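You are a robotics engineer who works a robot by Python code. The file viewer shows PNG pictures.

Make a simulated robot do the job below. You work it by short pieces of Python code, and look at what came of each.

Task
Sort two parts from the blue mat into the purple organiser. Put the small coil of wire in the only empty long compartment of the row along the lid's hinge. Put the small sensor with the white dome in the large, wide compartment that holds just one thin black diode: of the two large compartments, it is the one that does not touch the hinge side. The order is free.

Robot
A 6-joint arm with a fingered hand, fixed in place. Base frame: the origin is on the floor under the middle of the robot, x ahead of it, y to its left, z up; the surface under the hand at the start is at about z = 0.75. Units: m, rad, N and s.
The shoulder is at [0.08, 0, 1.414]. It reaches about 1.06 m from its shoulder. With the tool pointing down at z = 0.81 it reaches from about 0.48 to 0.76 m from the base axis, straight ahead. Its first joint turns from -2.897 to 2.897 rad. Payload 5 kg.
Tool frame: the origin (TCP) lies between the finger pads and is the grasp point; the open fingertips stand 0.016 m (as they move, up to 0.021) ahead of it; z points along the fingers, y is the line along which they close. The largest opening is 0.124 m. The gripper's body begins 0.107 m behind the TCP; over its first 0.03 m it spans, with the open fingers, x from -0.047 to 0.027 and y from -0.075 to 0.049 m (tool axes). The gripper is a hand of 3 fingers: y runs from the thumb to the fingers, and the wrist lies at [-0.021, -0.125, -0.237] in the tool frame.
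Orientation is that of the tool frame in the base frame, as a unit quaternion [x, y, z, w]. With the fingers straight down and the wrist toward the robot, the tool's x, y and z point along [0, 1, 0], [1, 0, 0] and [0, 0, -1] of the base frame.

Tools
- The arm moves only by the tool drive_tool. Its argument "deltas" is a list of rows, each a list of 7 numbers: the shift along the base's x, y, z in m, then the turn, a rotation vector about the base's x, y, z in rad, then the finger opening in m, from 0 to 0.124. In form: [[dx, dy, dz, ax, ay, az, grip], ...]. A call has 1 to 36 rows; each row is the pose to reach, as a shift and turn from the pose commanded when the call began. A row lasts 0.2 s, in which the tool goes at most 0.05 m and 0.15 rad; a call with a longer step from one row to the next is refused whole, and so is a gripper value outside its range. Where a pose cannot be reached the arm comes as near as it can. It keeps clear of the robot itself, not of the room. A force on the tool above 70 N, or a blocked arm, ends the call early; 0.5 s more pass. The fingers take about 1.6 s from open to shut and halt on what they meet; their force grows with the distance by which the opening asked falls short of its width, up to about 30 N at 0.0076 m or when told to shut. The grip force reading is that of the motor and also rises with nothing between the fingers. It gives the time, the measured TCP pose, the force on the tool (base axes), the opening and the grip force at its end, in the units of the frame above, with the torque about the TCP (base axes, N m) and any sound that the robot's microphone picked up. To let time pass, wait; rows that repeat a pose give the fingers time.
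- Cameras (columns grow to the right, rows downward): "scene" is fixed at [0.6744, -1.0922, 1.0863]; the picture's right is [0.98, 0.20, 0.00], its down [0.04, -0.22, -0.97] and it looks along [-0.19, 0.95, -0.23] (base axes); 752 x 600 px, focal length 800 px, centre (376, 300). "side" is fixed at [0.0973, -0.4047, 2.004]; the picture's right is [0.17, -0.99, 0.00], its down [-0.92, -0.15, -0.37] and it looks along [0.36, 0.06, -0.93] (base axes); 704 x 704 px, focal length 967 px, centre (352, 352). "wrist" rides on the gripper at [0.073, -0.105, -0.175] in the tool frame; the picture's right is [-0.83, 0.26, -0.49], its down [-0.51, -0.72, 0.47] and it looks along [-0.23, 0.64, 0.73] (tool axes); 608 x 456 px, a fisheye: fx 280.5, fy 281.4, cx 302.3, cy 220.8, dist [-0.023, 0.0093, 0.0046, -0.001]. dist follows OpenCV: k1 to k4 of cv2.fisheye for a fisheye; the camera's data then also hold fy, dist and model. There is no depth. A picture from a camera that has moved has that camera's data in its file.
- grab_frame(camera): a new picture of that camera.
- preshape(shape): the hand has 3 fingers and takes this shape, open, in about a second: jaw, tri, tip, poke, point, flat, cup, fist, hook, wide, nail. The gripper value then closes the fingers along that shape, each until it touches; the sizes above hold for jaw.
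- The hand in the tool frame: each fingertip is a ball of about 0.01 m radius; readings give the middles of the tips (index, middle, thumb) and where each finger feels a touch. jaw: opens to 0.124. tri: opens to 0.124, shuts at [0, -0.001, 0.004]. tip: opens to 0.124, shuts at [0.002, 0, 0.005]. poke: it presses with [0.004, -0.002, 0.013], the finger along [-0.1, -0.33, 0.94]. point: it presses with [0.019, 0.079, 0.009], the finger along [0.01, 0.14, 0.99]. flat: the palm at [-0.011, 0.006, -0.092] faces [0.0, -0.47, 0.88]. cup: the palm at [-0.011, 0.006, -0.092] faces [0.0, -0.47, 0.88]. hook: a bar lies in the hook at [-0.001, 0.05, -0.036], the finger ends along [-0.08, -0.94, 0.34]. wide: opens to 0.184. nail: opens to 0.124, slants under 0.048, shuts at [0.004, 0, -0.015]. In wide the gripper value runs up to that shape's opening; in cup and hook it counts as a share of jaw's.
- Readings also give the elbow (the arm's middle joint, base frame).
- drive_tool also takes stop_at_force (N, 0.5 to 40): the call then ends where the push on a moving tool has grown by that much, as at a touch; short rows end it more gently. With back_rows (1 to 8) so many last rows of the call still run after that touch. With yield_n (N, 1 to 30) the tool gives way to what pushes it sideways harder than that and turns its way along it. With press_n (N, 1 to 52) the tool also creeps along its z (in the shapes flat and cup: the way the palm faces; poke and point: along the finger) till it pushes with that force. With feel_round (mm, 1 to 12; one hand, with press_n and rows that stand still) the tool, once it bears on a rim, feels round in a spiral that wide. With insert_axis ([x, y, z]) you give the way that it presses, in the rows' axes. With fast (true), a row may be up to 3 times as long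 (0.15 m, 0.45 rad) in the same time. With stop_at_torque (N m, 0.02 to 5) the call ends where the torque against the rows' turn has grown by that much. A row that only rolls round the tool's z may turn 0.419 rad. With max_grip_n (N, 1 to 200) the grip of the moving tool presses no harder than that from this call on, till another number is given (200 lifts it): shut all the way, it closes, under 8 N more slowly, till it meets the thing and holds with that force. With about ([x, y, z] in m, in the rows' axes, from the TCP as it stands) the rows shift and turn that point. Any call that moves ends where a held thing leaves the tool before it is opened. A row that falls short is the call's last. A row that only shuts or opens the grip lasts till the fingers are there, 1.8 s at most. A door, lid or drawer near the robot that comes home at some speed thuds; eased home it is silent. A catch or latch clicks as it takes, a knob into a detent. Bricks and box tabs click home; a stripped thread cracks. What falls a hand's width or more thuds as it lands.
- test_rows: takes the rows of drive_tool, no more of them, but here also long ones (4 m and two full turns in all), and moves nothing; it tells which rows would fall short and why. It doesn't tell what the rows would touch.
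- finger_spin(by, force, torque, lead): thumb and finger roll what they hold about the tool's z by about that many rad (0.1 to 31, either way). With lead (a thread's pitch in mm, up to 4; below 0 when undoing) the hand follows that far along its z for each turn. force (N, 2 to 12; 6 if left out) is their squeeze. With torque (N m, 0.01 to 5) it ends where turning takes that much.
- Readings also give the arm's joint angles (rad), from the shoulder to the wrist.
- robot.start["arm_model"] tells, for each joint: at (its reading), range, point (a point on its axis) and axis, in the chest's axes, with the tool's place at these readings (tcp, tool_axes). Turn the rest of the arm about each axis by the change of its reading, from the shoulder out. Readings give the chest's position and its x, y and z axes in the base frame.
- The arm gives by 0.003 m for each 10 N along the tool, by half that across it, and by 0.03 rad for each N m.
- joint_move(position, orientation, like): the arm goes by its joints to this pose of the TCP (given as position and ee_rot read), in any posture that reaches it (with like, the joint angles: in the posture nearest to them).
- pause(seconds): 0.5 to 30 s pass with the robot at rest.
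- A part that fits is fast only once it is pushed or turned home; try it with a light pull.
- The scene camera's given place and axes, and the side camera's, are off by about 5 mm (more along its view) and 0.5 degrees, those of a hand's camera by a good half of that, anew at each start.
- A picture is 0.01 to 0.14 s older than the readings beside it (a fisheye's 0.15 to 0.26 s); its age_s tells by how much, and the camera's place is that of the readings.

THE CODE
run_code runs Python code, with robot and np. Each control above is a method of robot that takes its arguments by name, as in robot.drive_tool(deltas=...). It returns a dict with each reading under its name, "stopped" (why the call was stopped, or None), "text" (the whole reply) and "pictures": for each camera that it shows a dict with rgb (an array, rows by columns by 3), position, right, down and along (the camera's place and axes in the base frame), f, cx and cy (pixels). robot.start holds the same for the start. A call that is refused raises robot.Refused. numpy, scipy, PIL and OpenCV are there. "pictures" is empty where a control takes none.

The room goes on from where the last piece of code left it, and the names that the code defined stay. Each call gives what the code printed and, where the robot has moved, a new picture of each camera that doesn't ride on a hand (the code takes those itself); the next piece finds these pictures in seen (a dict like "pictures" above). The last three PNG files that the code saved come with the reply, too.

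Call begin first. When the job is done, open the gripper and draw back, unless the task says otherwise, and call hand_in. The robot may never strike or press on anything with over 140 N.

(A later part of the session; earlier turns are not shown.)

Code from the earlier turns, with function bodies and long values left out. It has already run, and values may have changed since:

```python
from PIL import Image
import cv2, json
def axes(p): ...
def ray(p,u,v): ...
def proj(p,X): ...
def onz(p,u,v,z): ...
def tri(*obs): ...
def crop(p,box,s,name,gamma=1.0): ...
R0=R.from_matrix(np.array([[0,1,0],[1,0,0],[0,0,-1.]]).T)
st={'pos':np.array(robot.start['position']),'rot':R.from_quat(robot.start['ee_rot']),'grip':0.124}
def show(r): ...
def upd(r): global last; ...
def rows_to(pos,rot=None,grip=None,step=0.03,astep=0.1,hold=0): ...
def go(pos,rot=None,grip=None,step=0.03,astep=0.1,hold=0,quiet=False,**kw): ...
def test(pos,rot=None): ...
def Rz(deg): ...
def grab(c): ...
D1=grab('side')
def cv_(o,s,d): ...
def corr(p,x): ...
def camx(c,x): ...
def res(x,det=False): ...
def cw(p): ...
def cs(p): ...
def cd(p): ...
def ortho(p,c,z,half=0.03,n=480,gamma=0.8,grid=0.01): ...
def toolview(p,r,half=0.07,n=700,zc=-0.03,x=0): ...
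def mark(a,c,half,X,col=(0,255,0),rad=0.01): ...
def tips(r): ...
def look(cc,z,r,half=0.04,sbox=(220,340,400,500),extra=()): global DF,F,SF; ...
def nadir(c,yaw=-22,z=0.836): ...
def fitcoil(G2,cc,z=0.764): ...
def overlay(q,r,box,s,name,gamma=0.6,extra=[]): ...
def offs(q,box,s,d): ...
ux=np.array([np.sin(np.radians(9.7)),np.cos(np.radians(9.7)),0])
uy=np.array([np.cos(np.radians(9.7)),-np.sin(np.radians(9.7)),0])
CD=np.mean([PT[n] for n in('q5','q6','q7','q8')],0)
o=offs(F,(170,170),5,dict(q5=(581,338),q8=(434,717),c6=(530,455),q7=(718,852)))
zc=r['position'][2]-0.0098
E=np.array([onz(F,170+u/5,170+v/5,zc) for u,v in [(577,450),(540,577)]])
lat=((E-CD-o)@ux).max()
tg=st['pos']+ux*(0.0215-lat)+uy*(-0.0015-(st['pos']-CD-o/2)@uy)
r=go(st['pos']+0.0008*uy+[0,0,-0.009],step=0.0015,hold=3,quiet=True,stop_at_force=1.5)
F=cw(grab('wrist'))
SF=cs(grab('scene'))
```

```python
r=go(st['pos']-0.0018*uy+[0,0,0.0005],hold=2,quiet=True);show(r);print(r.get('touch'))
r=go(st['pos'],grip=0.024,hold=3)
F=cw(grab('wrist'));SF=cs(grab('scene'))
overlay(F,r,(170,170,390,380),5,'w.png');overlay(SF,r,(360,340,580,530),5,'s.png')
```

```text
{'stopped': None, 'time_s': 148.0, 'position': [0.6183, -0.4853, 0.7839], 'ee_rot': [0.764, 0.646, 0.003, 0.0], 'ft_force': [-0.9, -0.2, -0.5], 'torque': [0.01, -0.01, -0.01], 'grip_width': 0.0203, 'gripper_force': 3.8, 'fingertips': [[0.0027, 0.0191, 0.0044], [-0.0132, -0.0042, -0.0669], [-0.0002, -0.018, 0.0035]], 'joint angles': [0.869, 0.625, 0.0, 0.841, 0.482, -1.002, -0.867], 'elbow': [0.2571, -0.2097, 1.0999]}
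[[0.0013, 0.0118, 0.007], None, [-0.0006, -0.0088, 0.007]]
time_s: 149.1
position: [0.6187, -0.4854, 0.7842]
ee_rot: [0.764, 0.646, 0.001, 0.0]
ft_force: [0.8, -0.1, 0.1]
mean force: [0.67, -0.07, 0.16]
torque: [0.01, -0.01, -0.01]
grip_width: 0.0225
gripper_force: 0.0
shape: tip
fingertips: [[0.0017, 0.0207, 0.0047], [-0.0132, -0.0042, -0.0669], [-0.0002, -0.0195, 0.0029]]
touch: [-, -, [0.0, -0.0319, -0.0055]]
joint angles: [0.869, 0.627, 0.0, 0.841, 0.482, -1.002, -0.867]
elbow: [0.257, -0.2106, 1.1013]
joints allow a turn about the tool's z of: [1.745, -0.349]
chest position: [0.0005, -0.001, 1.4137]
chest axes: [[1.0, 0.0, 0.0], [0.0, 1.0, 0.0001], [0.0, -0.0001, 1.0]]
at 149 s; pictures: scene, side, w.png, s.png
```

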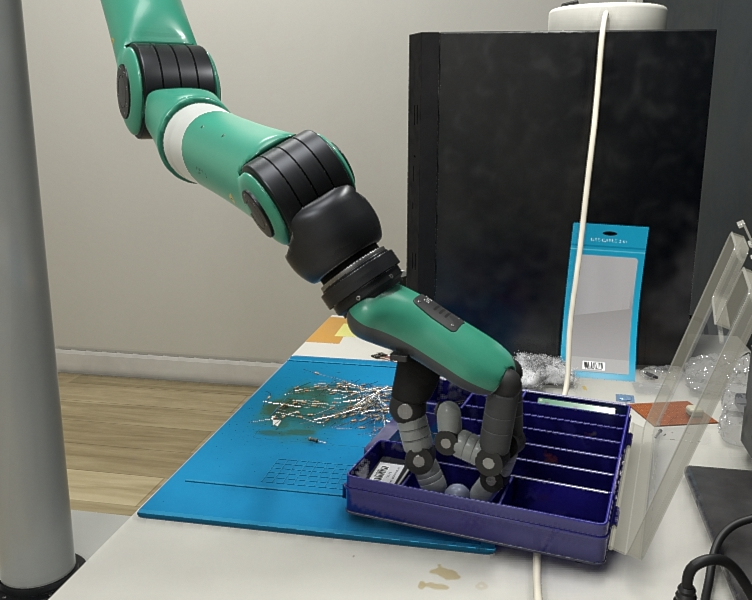

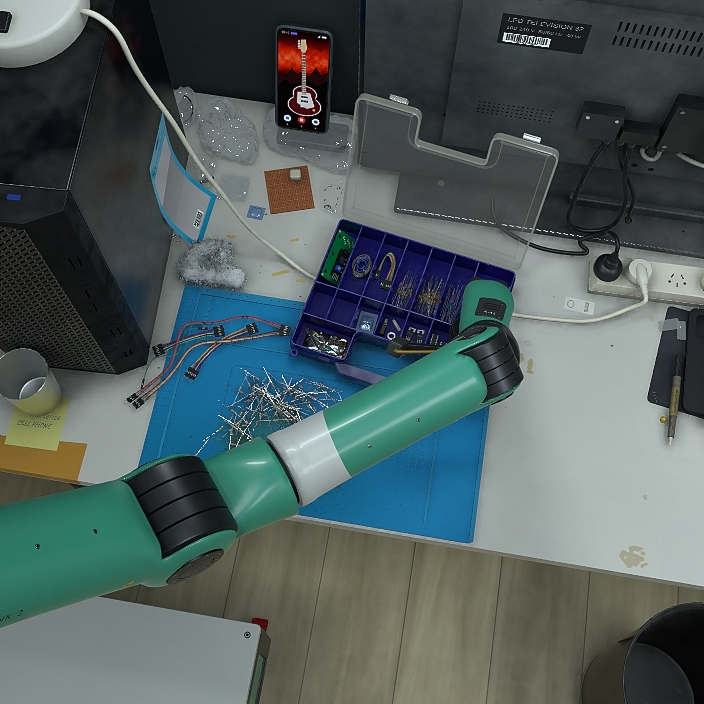

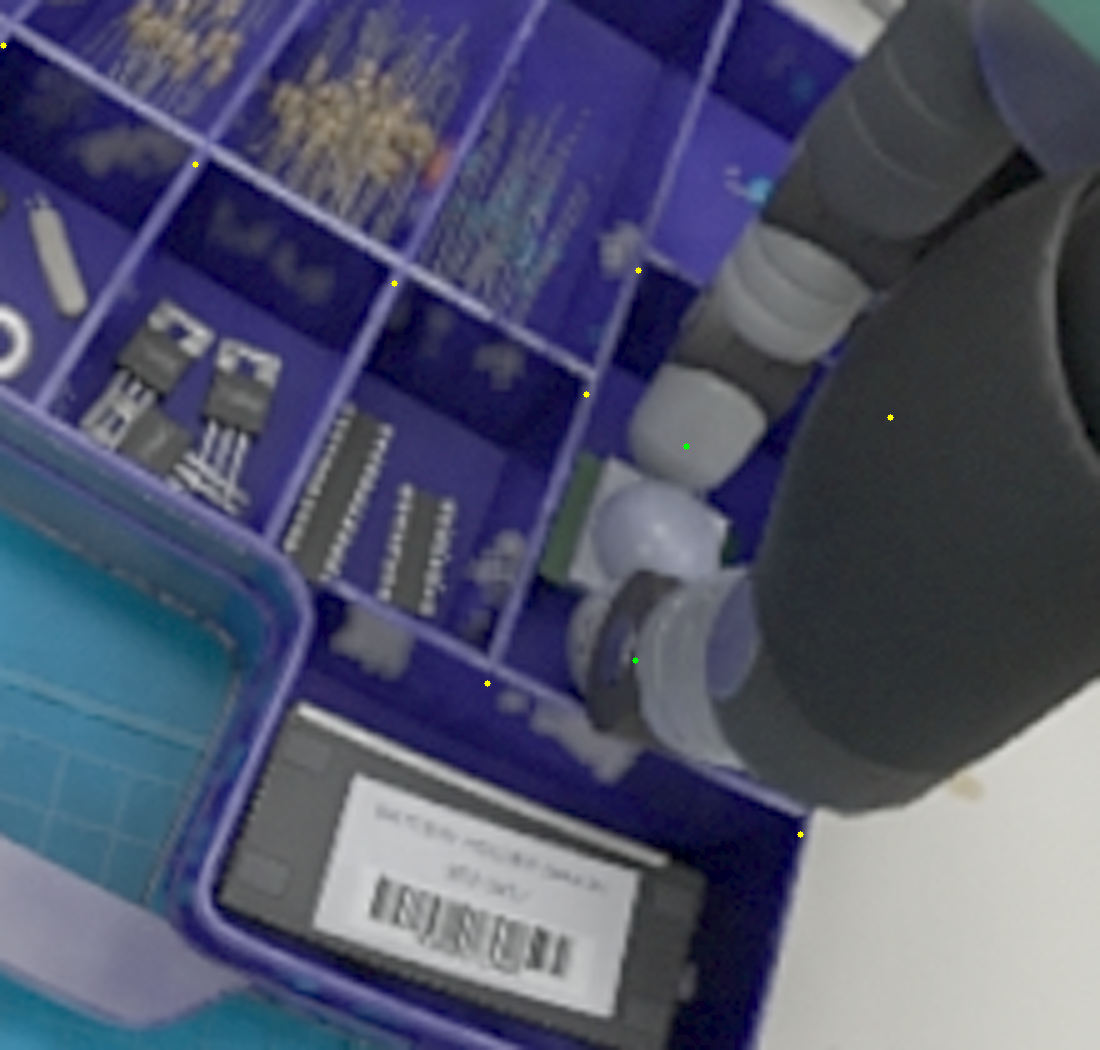

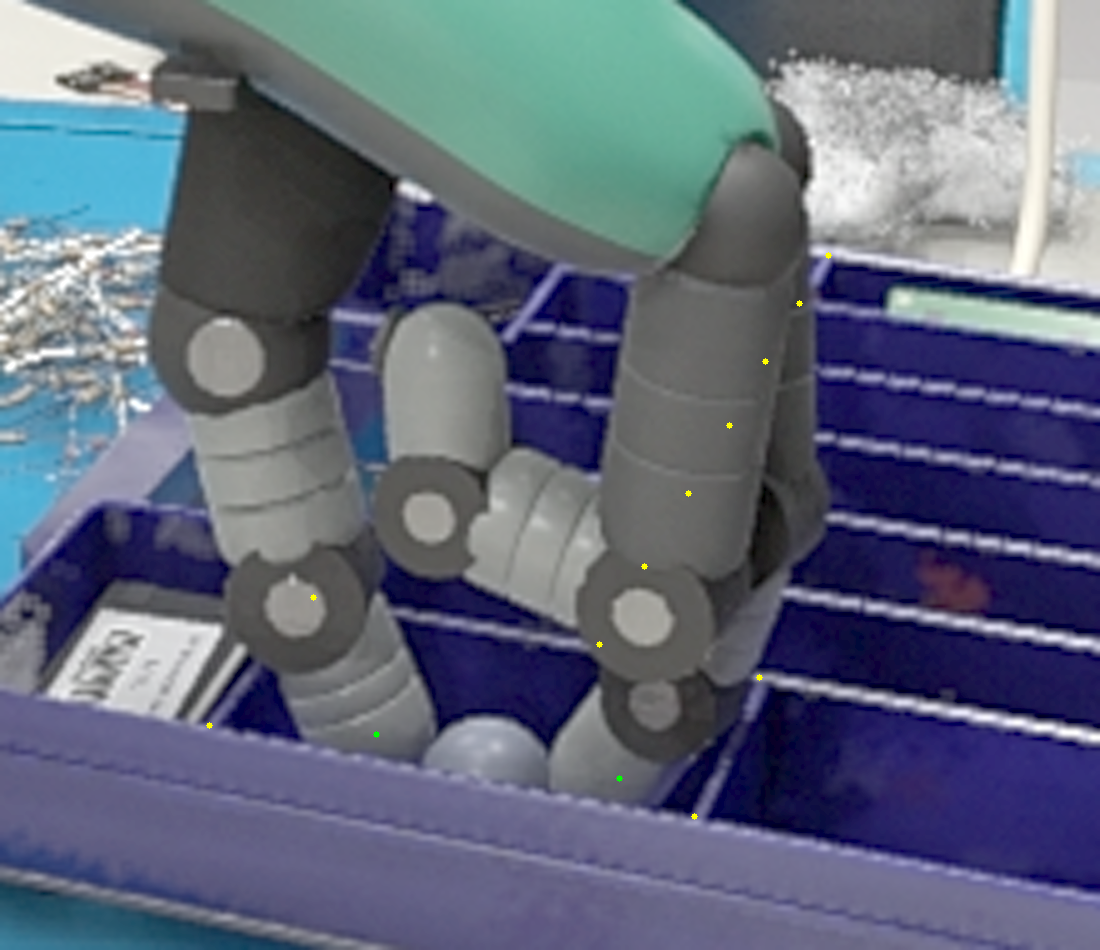

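```python
r=go(st['pos']+0.001*uy+[0,0,0.004],step=0.002,hold=2,quiet=True);show(r);print(r.get('touch'))
SF=cs(grab('scene'));overlay(SF,r,(380,420,540,530),5,'s0.png')
r=go(st['pos']+[0,0,0.005],grip=0.028,step=0.002,hold=3,quiet=True);show(r);print(r.get('touch'))
F=cw(grab('wrist'));SF=cs(grab('scene'))
overlay(F,r,(170,170,390,380),5,'w.png');overlay(SF,r,(380,420,540,530),5,'s.png')
```

```text
{'stopped': None, 'time_s': 153.1, 'position': [0.6185, -0.4846, 0.7899], 'ee_rot': [0.764, 0.646, 0.001, 0.0], 'ft_force': [-1.6, 0.5, -0.6], 'torque': [-0.02, 0.0, -0.02], 'grip_width': 0.0237, 'gripper_force': 0.1, 'fingertips': [[0.0017, 0.0207, 0.0047], [-0.0121, -0.0032, -0.0579], [0.0, -0.022, 0.0048]], 'joint angles': [0.867, 0.621, 0.0, 0.86, 0.476, -1.014, -0.859], 'elbow': [0.2563, -0.207, 1.1037]}
None
{'stopped': None, 'time_s': 154.4, 'position': [0.6198, -0.4859, 0.7956], 'ee_rot': [0.764, 0.646, 0.001, 0.0], 'ft_force': [0.1, 0.0, -0.1], 'torque': [0.02, -0.04, -0.03], 'grip_width': 0.029, 'gripper_force': 0.2, 'fingertips': [[0.0021, 0.0235, 0.0051], [-0.0124, -0.0039, -0.0567], [-0.0006, -0.0252, 0.0036]], 'joint angles': [0.867, 0.618, 0.0, 0.88, 0.473, -1.028, -0.85], 'elbow': [0.2566, -0.2059, 1.0962]}
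[None, None, [0.001, -0.0369, 0.0021]]
at 155 s; pictures: scene, side, s0.png, w.png, s.png
```

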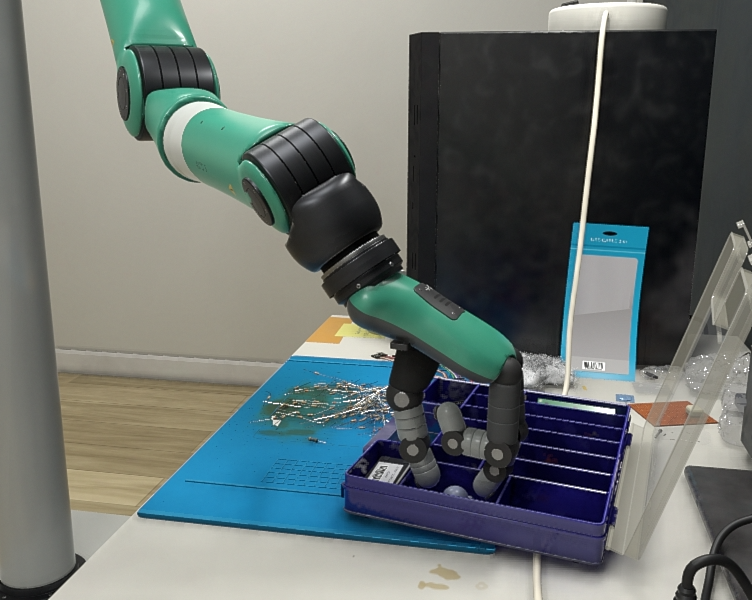

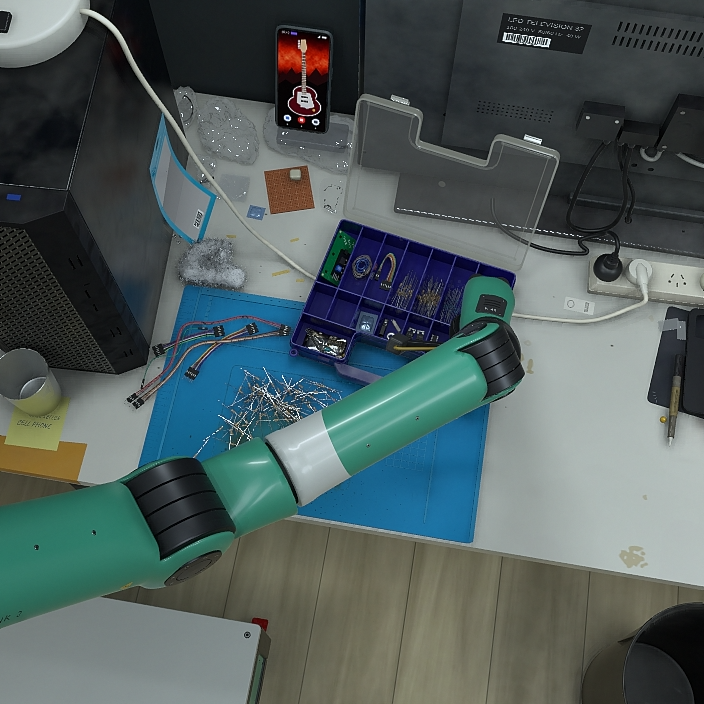

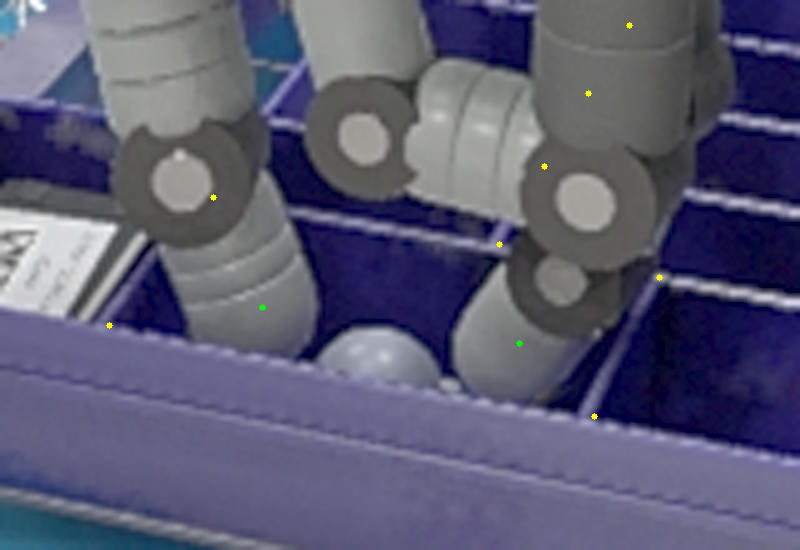

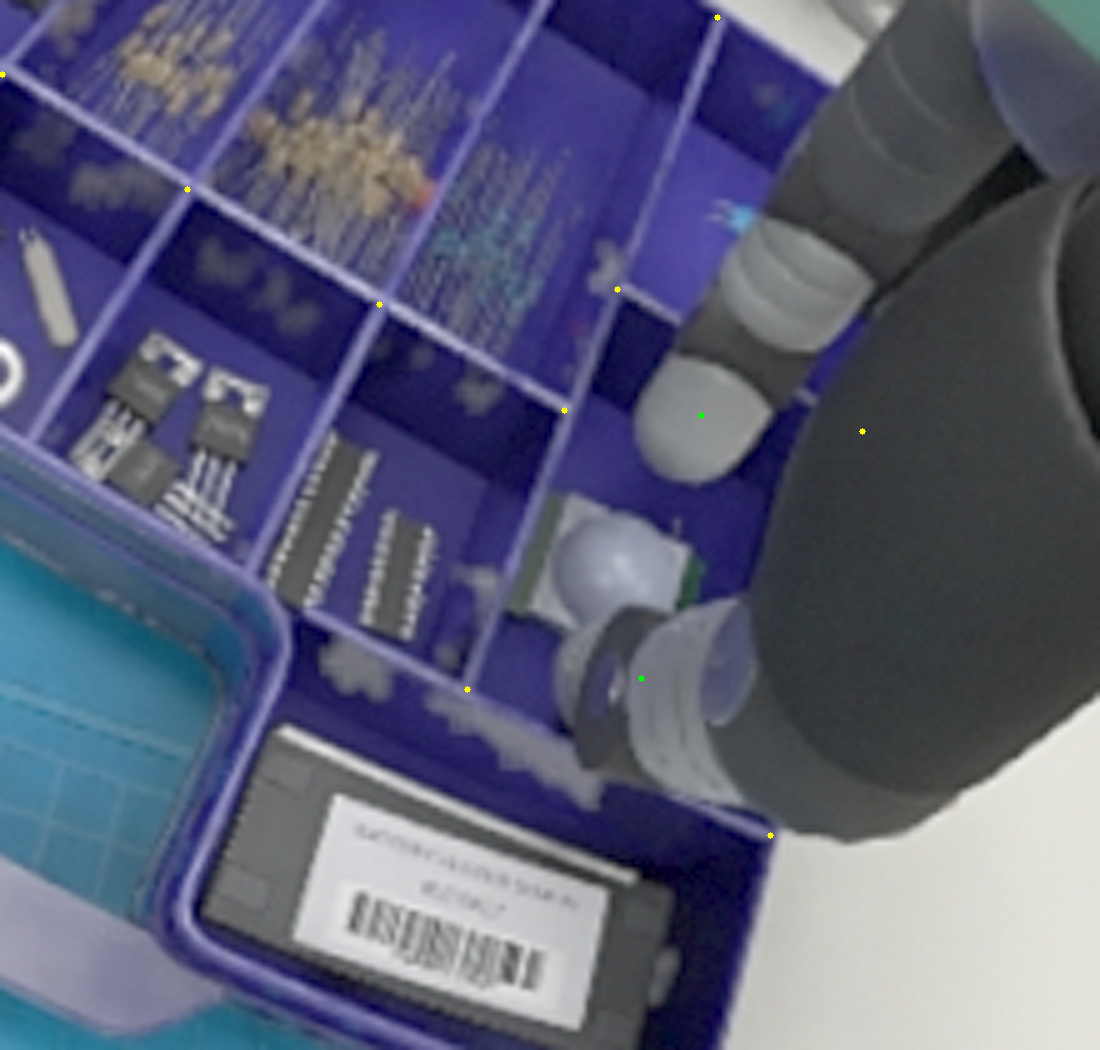

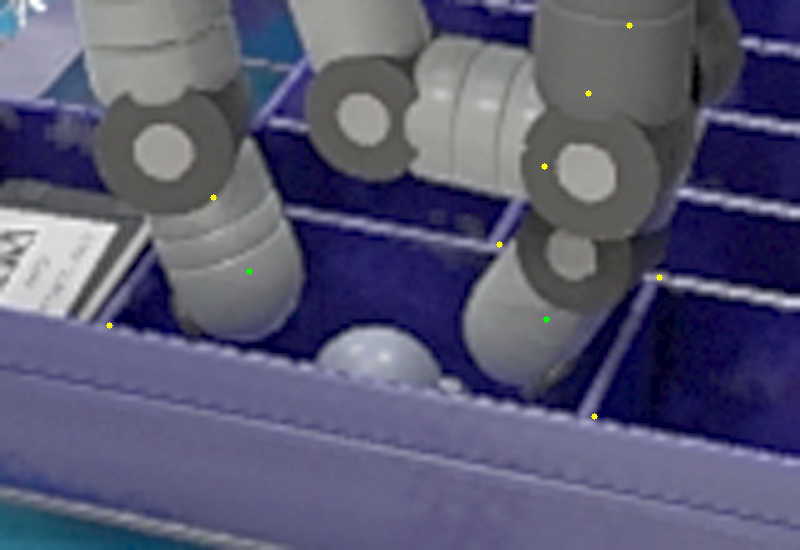

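```python
r=go(st['pos']+0.001*uy+[0,0,0.015],step=0.003,quiet=True)
r=go(st['pos']+[0,0,0.05],step=0.015,quiet=True)
r=go((0.60,-0.52,0.86),Rz(-12)*R0,hold=4,quiet=True)
Wf=cw(grab('wrist'));crop(Wf,(0,95,310,385),4,'w.png',0.6)
r=go((0.42,-0.53,0.95),R0,grip=0.124,hold=2,quiet=True)
r=robot.pause(seconds=3);upd(r);show(r)
Df=grab('side');Sf=grab('scene')
crop(Df,(280,200,530,430),5,'d.png',0.7)
print('dome',tri((Wf,*proj(Wf,[0.617,-0.484,0.773])),(cd(Df),*proj(cd(Df),[0.617,-0.484,0.773])))[0]*0 if False else '')
dd=np.abs(cv2.GaussianBlur(Df['rgb'],(3,3),0).astype(int)-cv2.GaussianBlur(D1['rgb'],(3,3),0).astype(int)).max(2)
Image.fromarray(np.clip(dd*3,0,255).astype(np.uint8)).save('diff.png')
```

```text
{'stopped': None, 'time_s': 163.9, 'position': [0.4182, -0.5313, 0.9506], 'ee_rot': [0.707, 0.707, -0.001, 0.001], 'ft_force': [0.1, -0.4, -0.7], 'torque': [0.01, -0.02, 0.02], 'grip_width': 0.1219, 'gripper_force': 0.0, 'fingertips': [[0.0006, 0.0693, 0.0049], [-0.0121, -0.0047, -0.0569], [0.0005, -0.072, 0.0021]], 'joint angles': [1.201, 0.518, 0.0, 1.478, 0.599, -1.7, -1.03], 'elbow': [0.1692, -0.2236, 1.0709]}
dome
at 164 s; pictures: scene, side, w.png, d.png, diff.png
```

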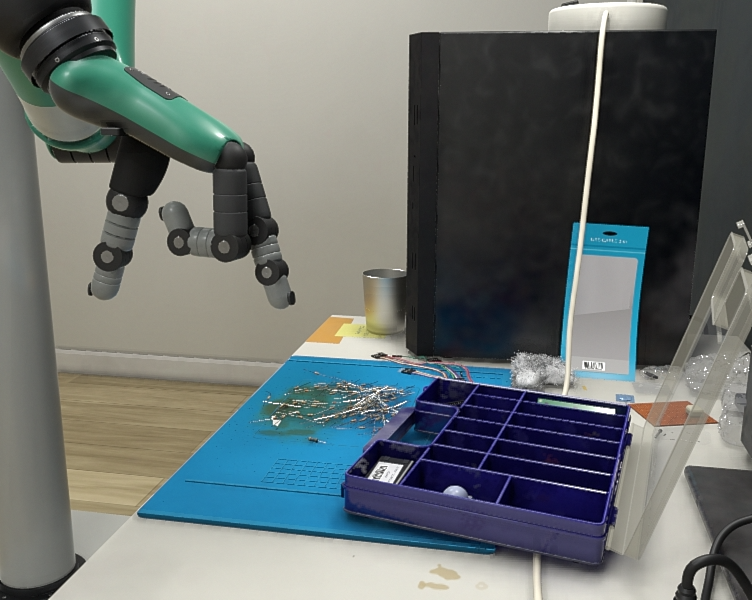

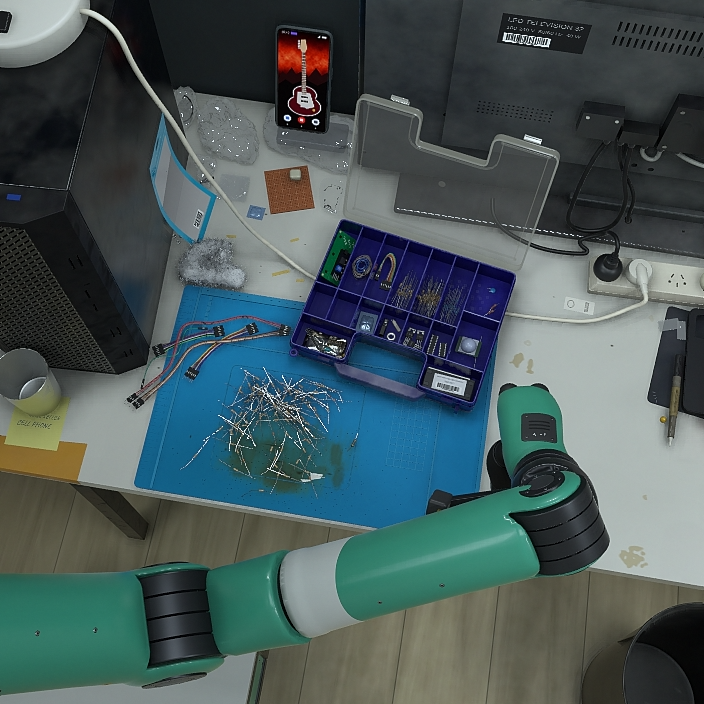

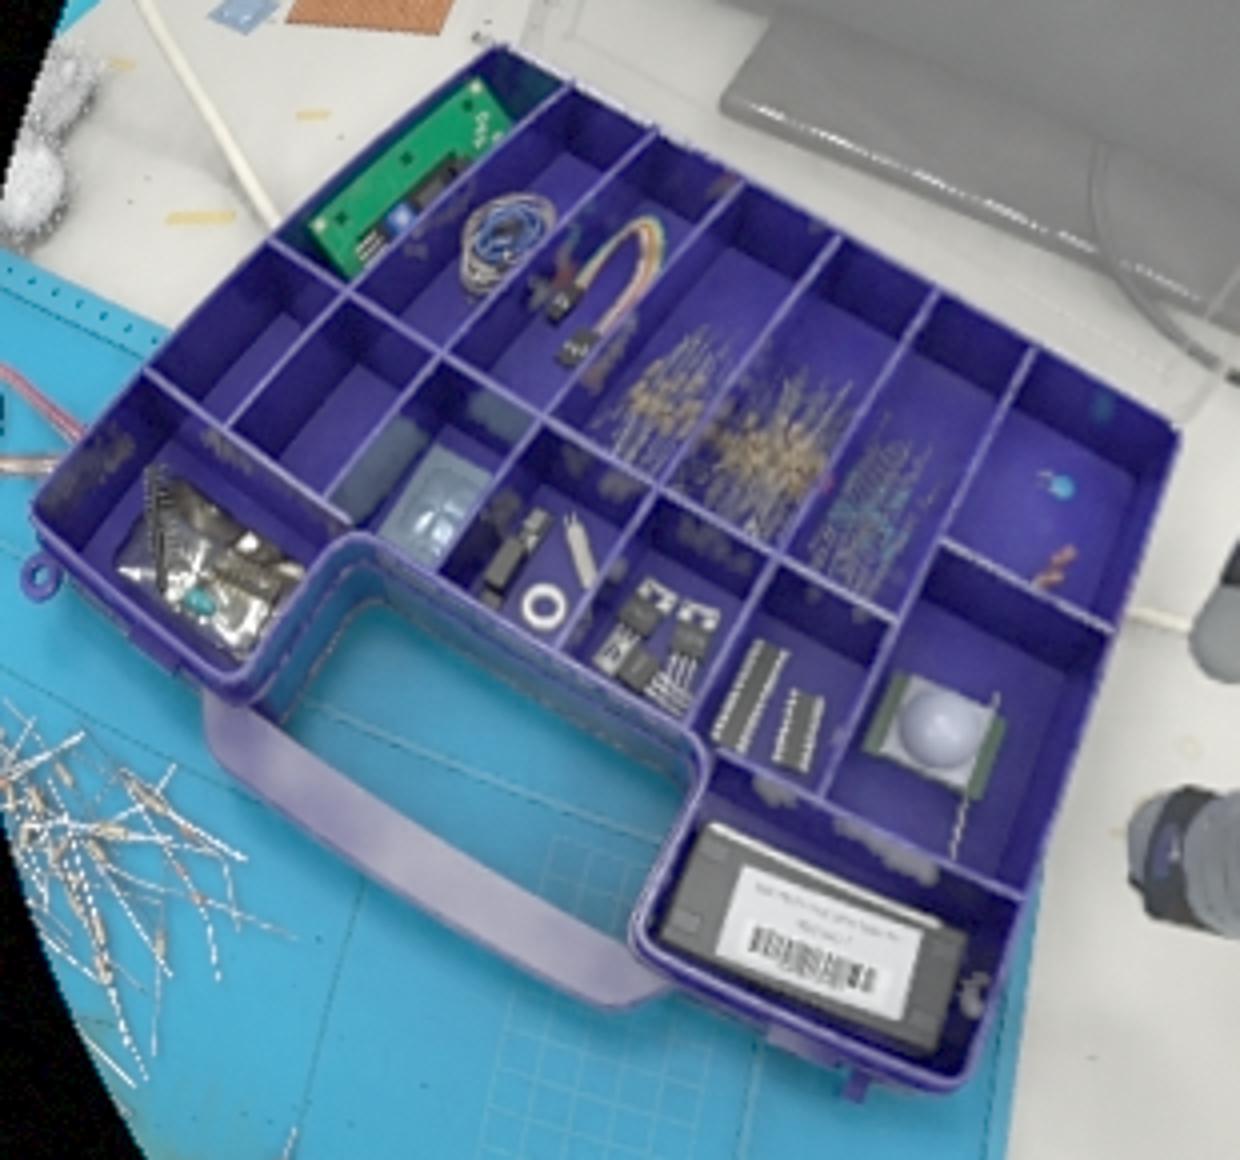

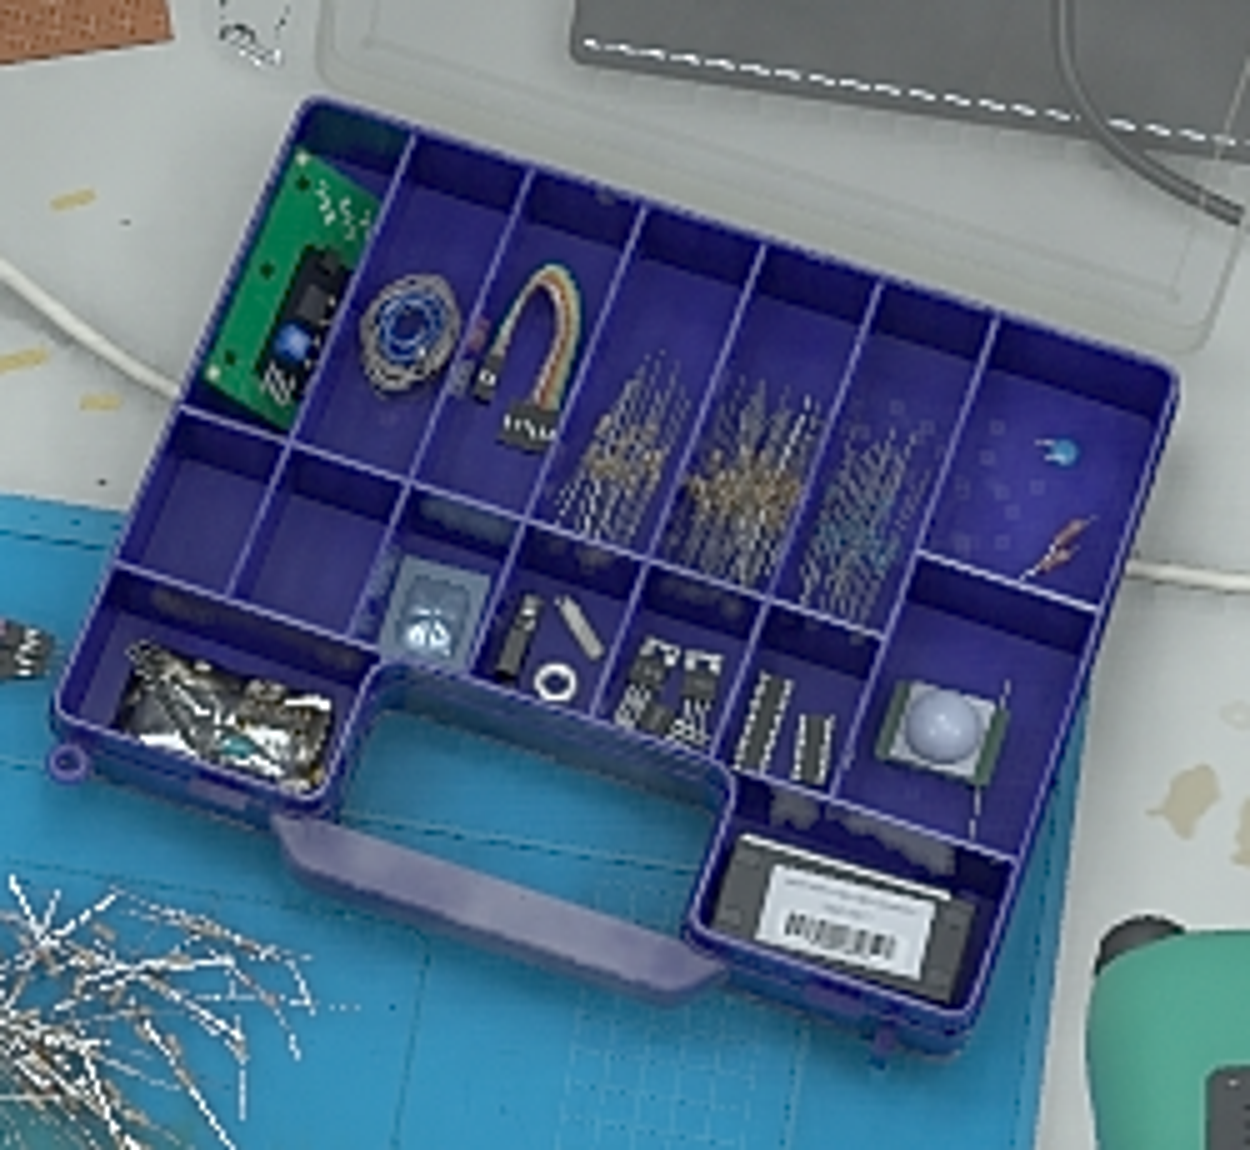

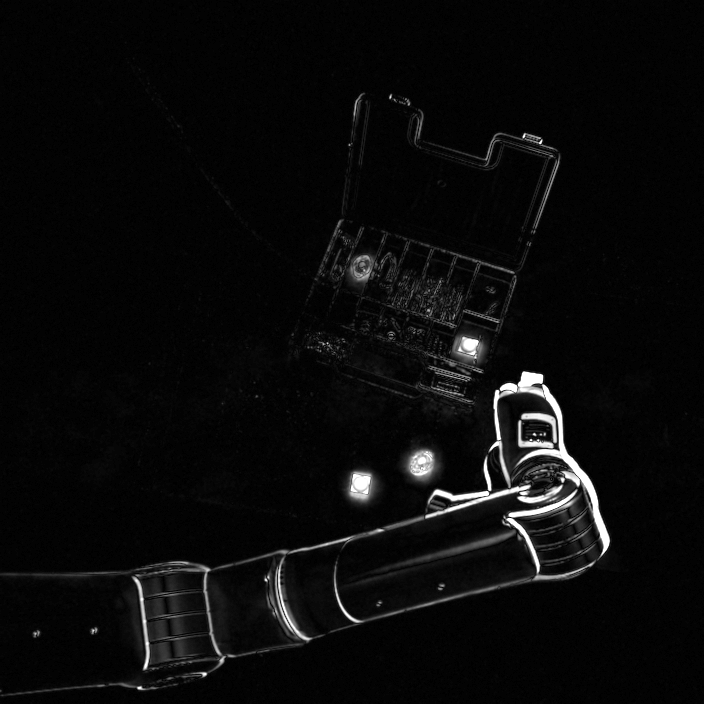

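```python
Dc=cd(Df)
print('dome centre',tri((Wf,938/4,95+727/4),(Dc,280+941/5,200+725/5),(cs(Sf),455.5,497.5)))
for nm,a,b in [('pcb1',(896,674),(899,681)),('pcb2',(1005,714),(1008,711)),('pcb3',(977,798),(985,785)),('pcb4',(864,748),(876,755))]:
    print(nm,tri((Wf,a[0]/4,95+a[1]/4),(Dc,280+b[0]/5,200+b[1]/5)))
print('coil top',tri((Wf,508/4,95+231/4),(Dc,280+410/5,200+322/5)))
crop(Sf,(400,440,540,540),8,'s.png',0.6)
```

```text
dome centre (array([ 0.617 , -0.4838,  0.7744]), [0.0007, 0.0008, 0.0008])
pcb1 (array([ 0.6259, -0.4698,  0.7794]), [0.0002, 0.0002])
pcb2 (array([ 0.6242, -0.5002,  0.7777]), [0.001, 0.001])
pcb3 (array([ 0.6007, -0.4968,  0.7778]), [0.0002, 0.0002])
pcb4 (array([ 0.6052, -0.4667,  0.7761]), [0.0003, 0.0003])
coil top (array([ 0.7147, -0.3203,  0.7734]), [0.0006, 0.0006])
at 164 s; pictures: s.png
```

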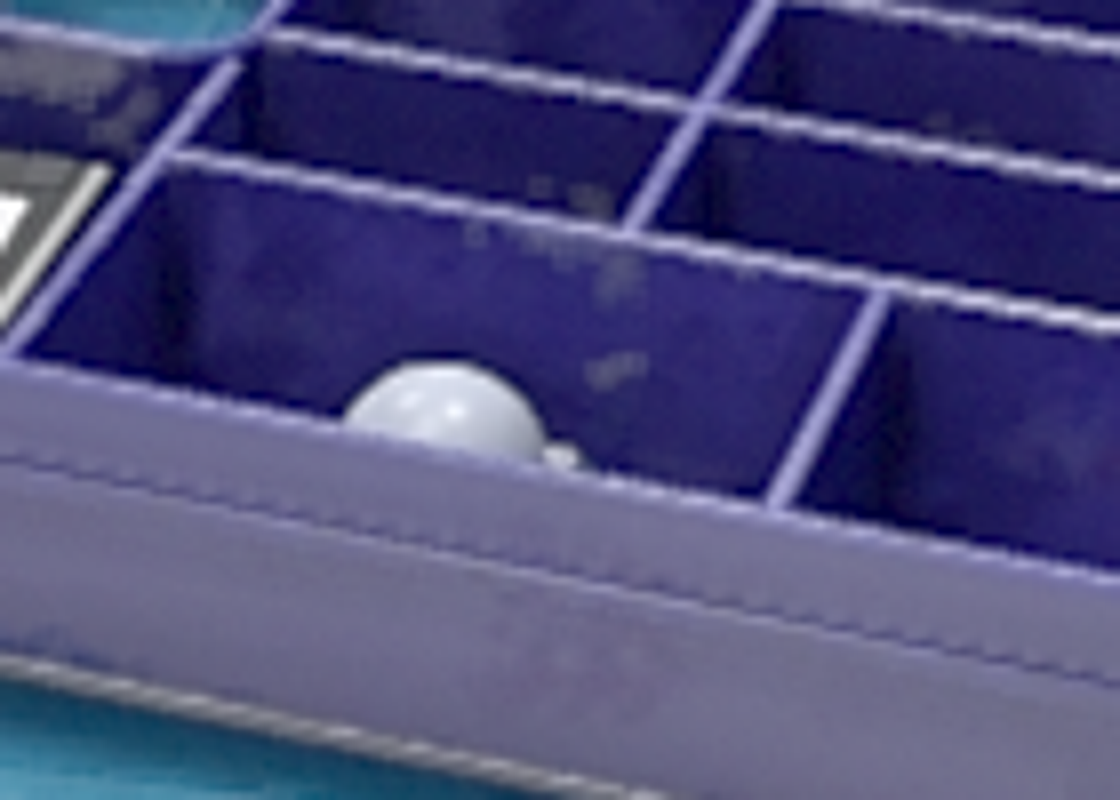

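Request:
hand_in()

```text
Handed in.
```

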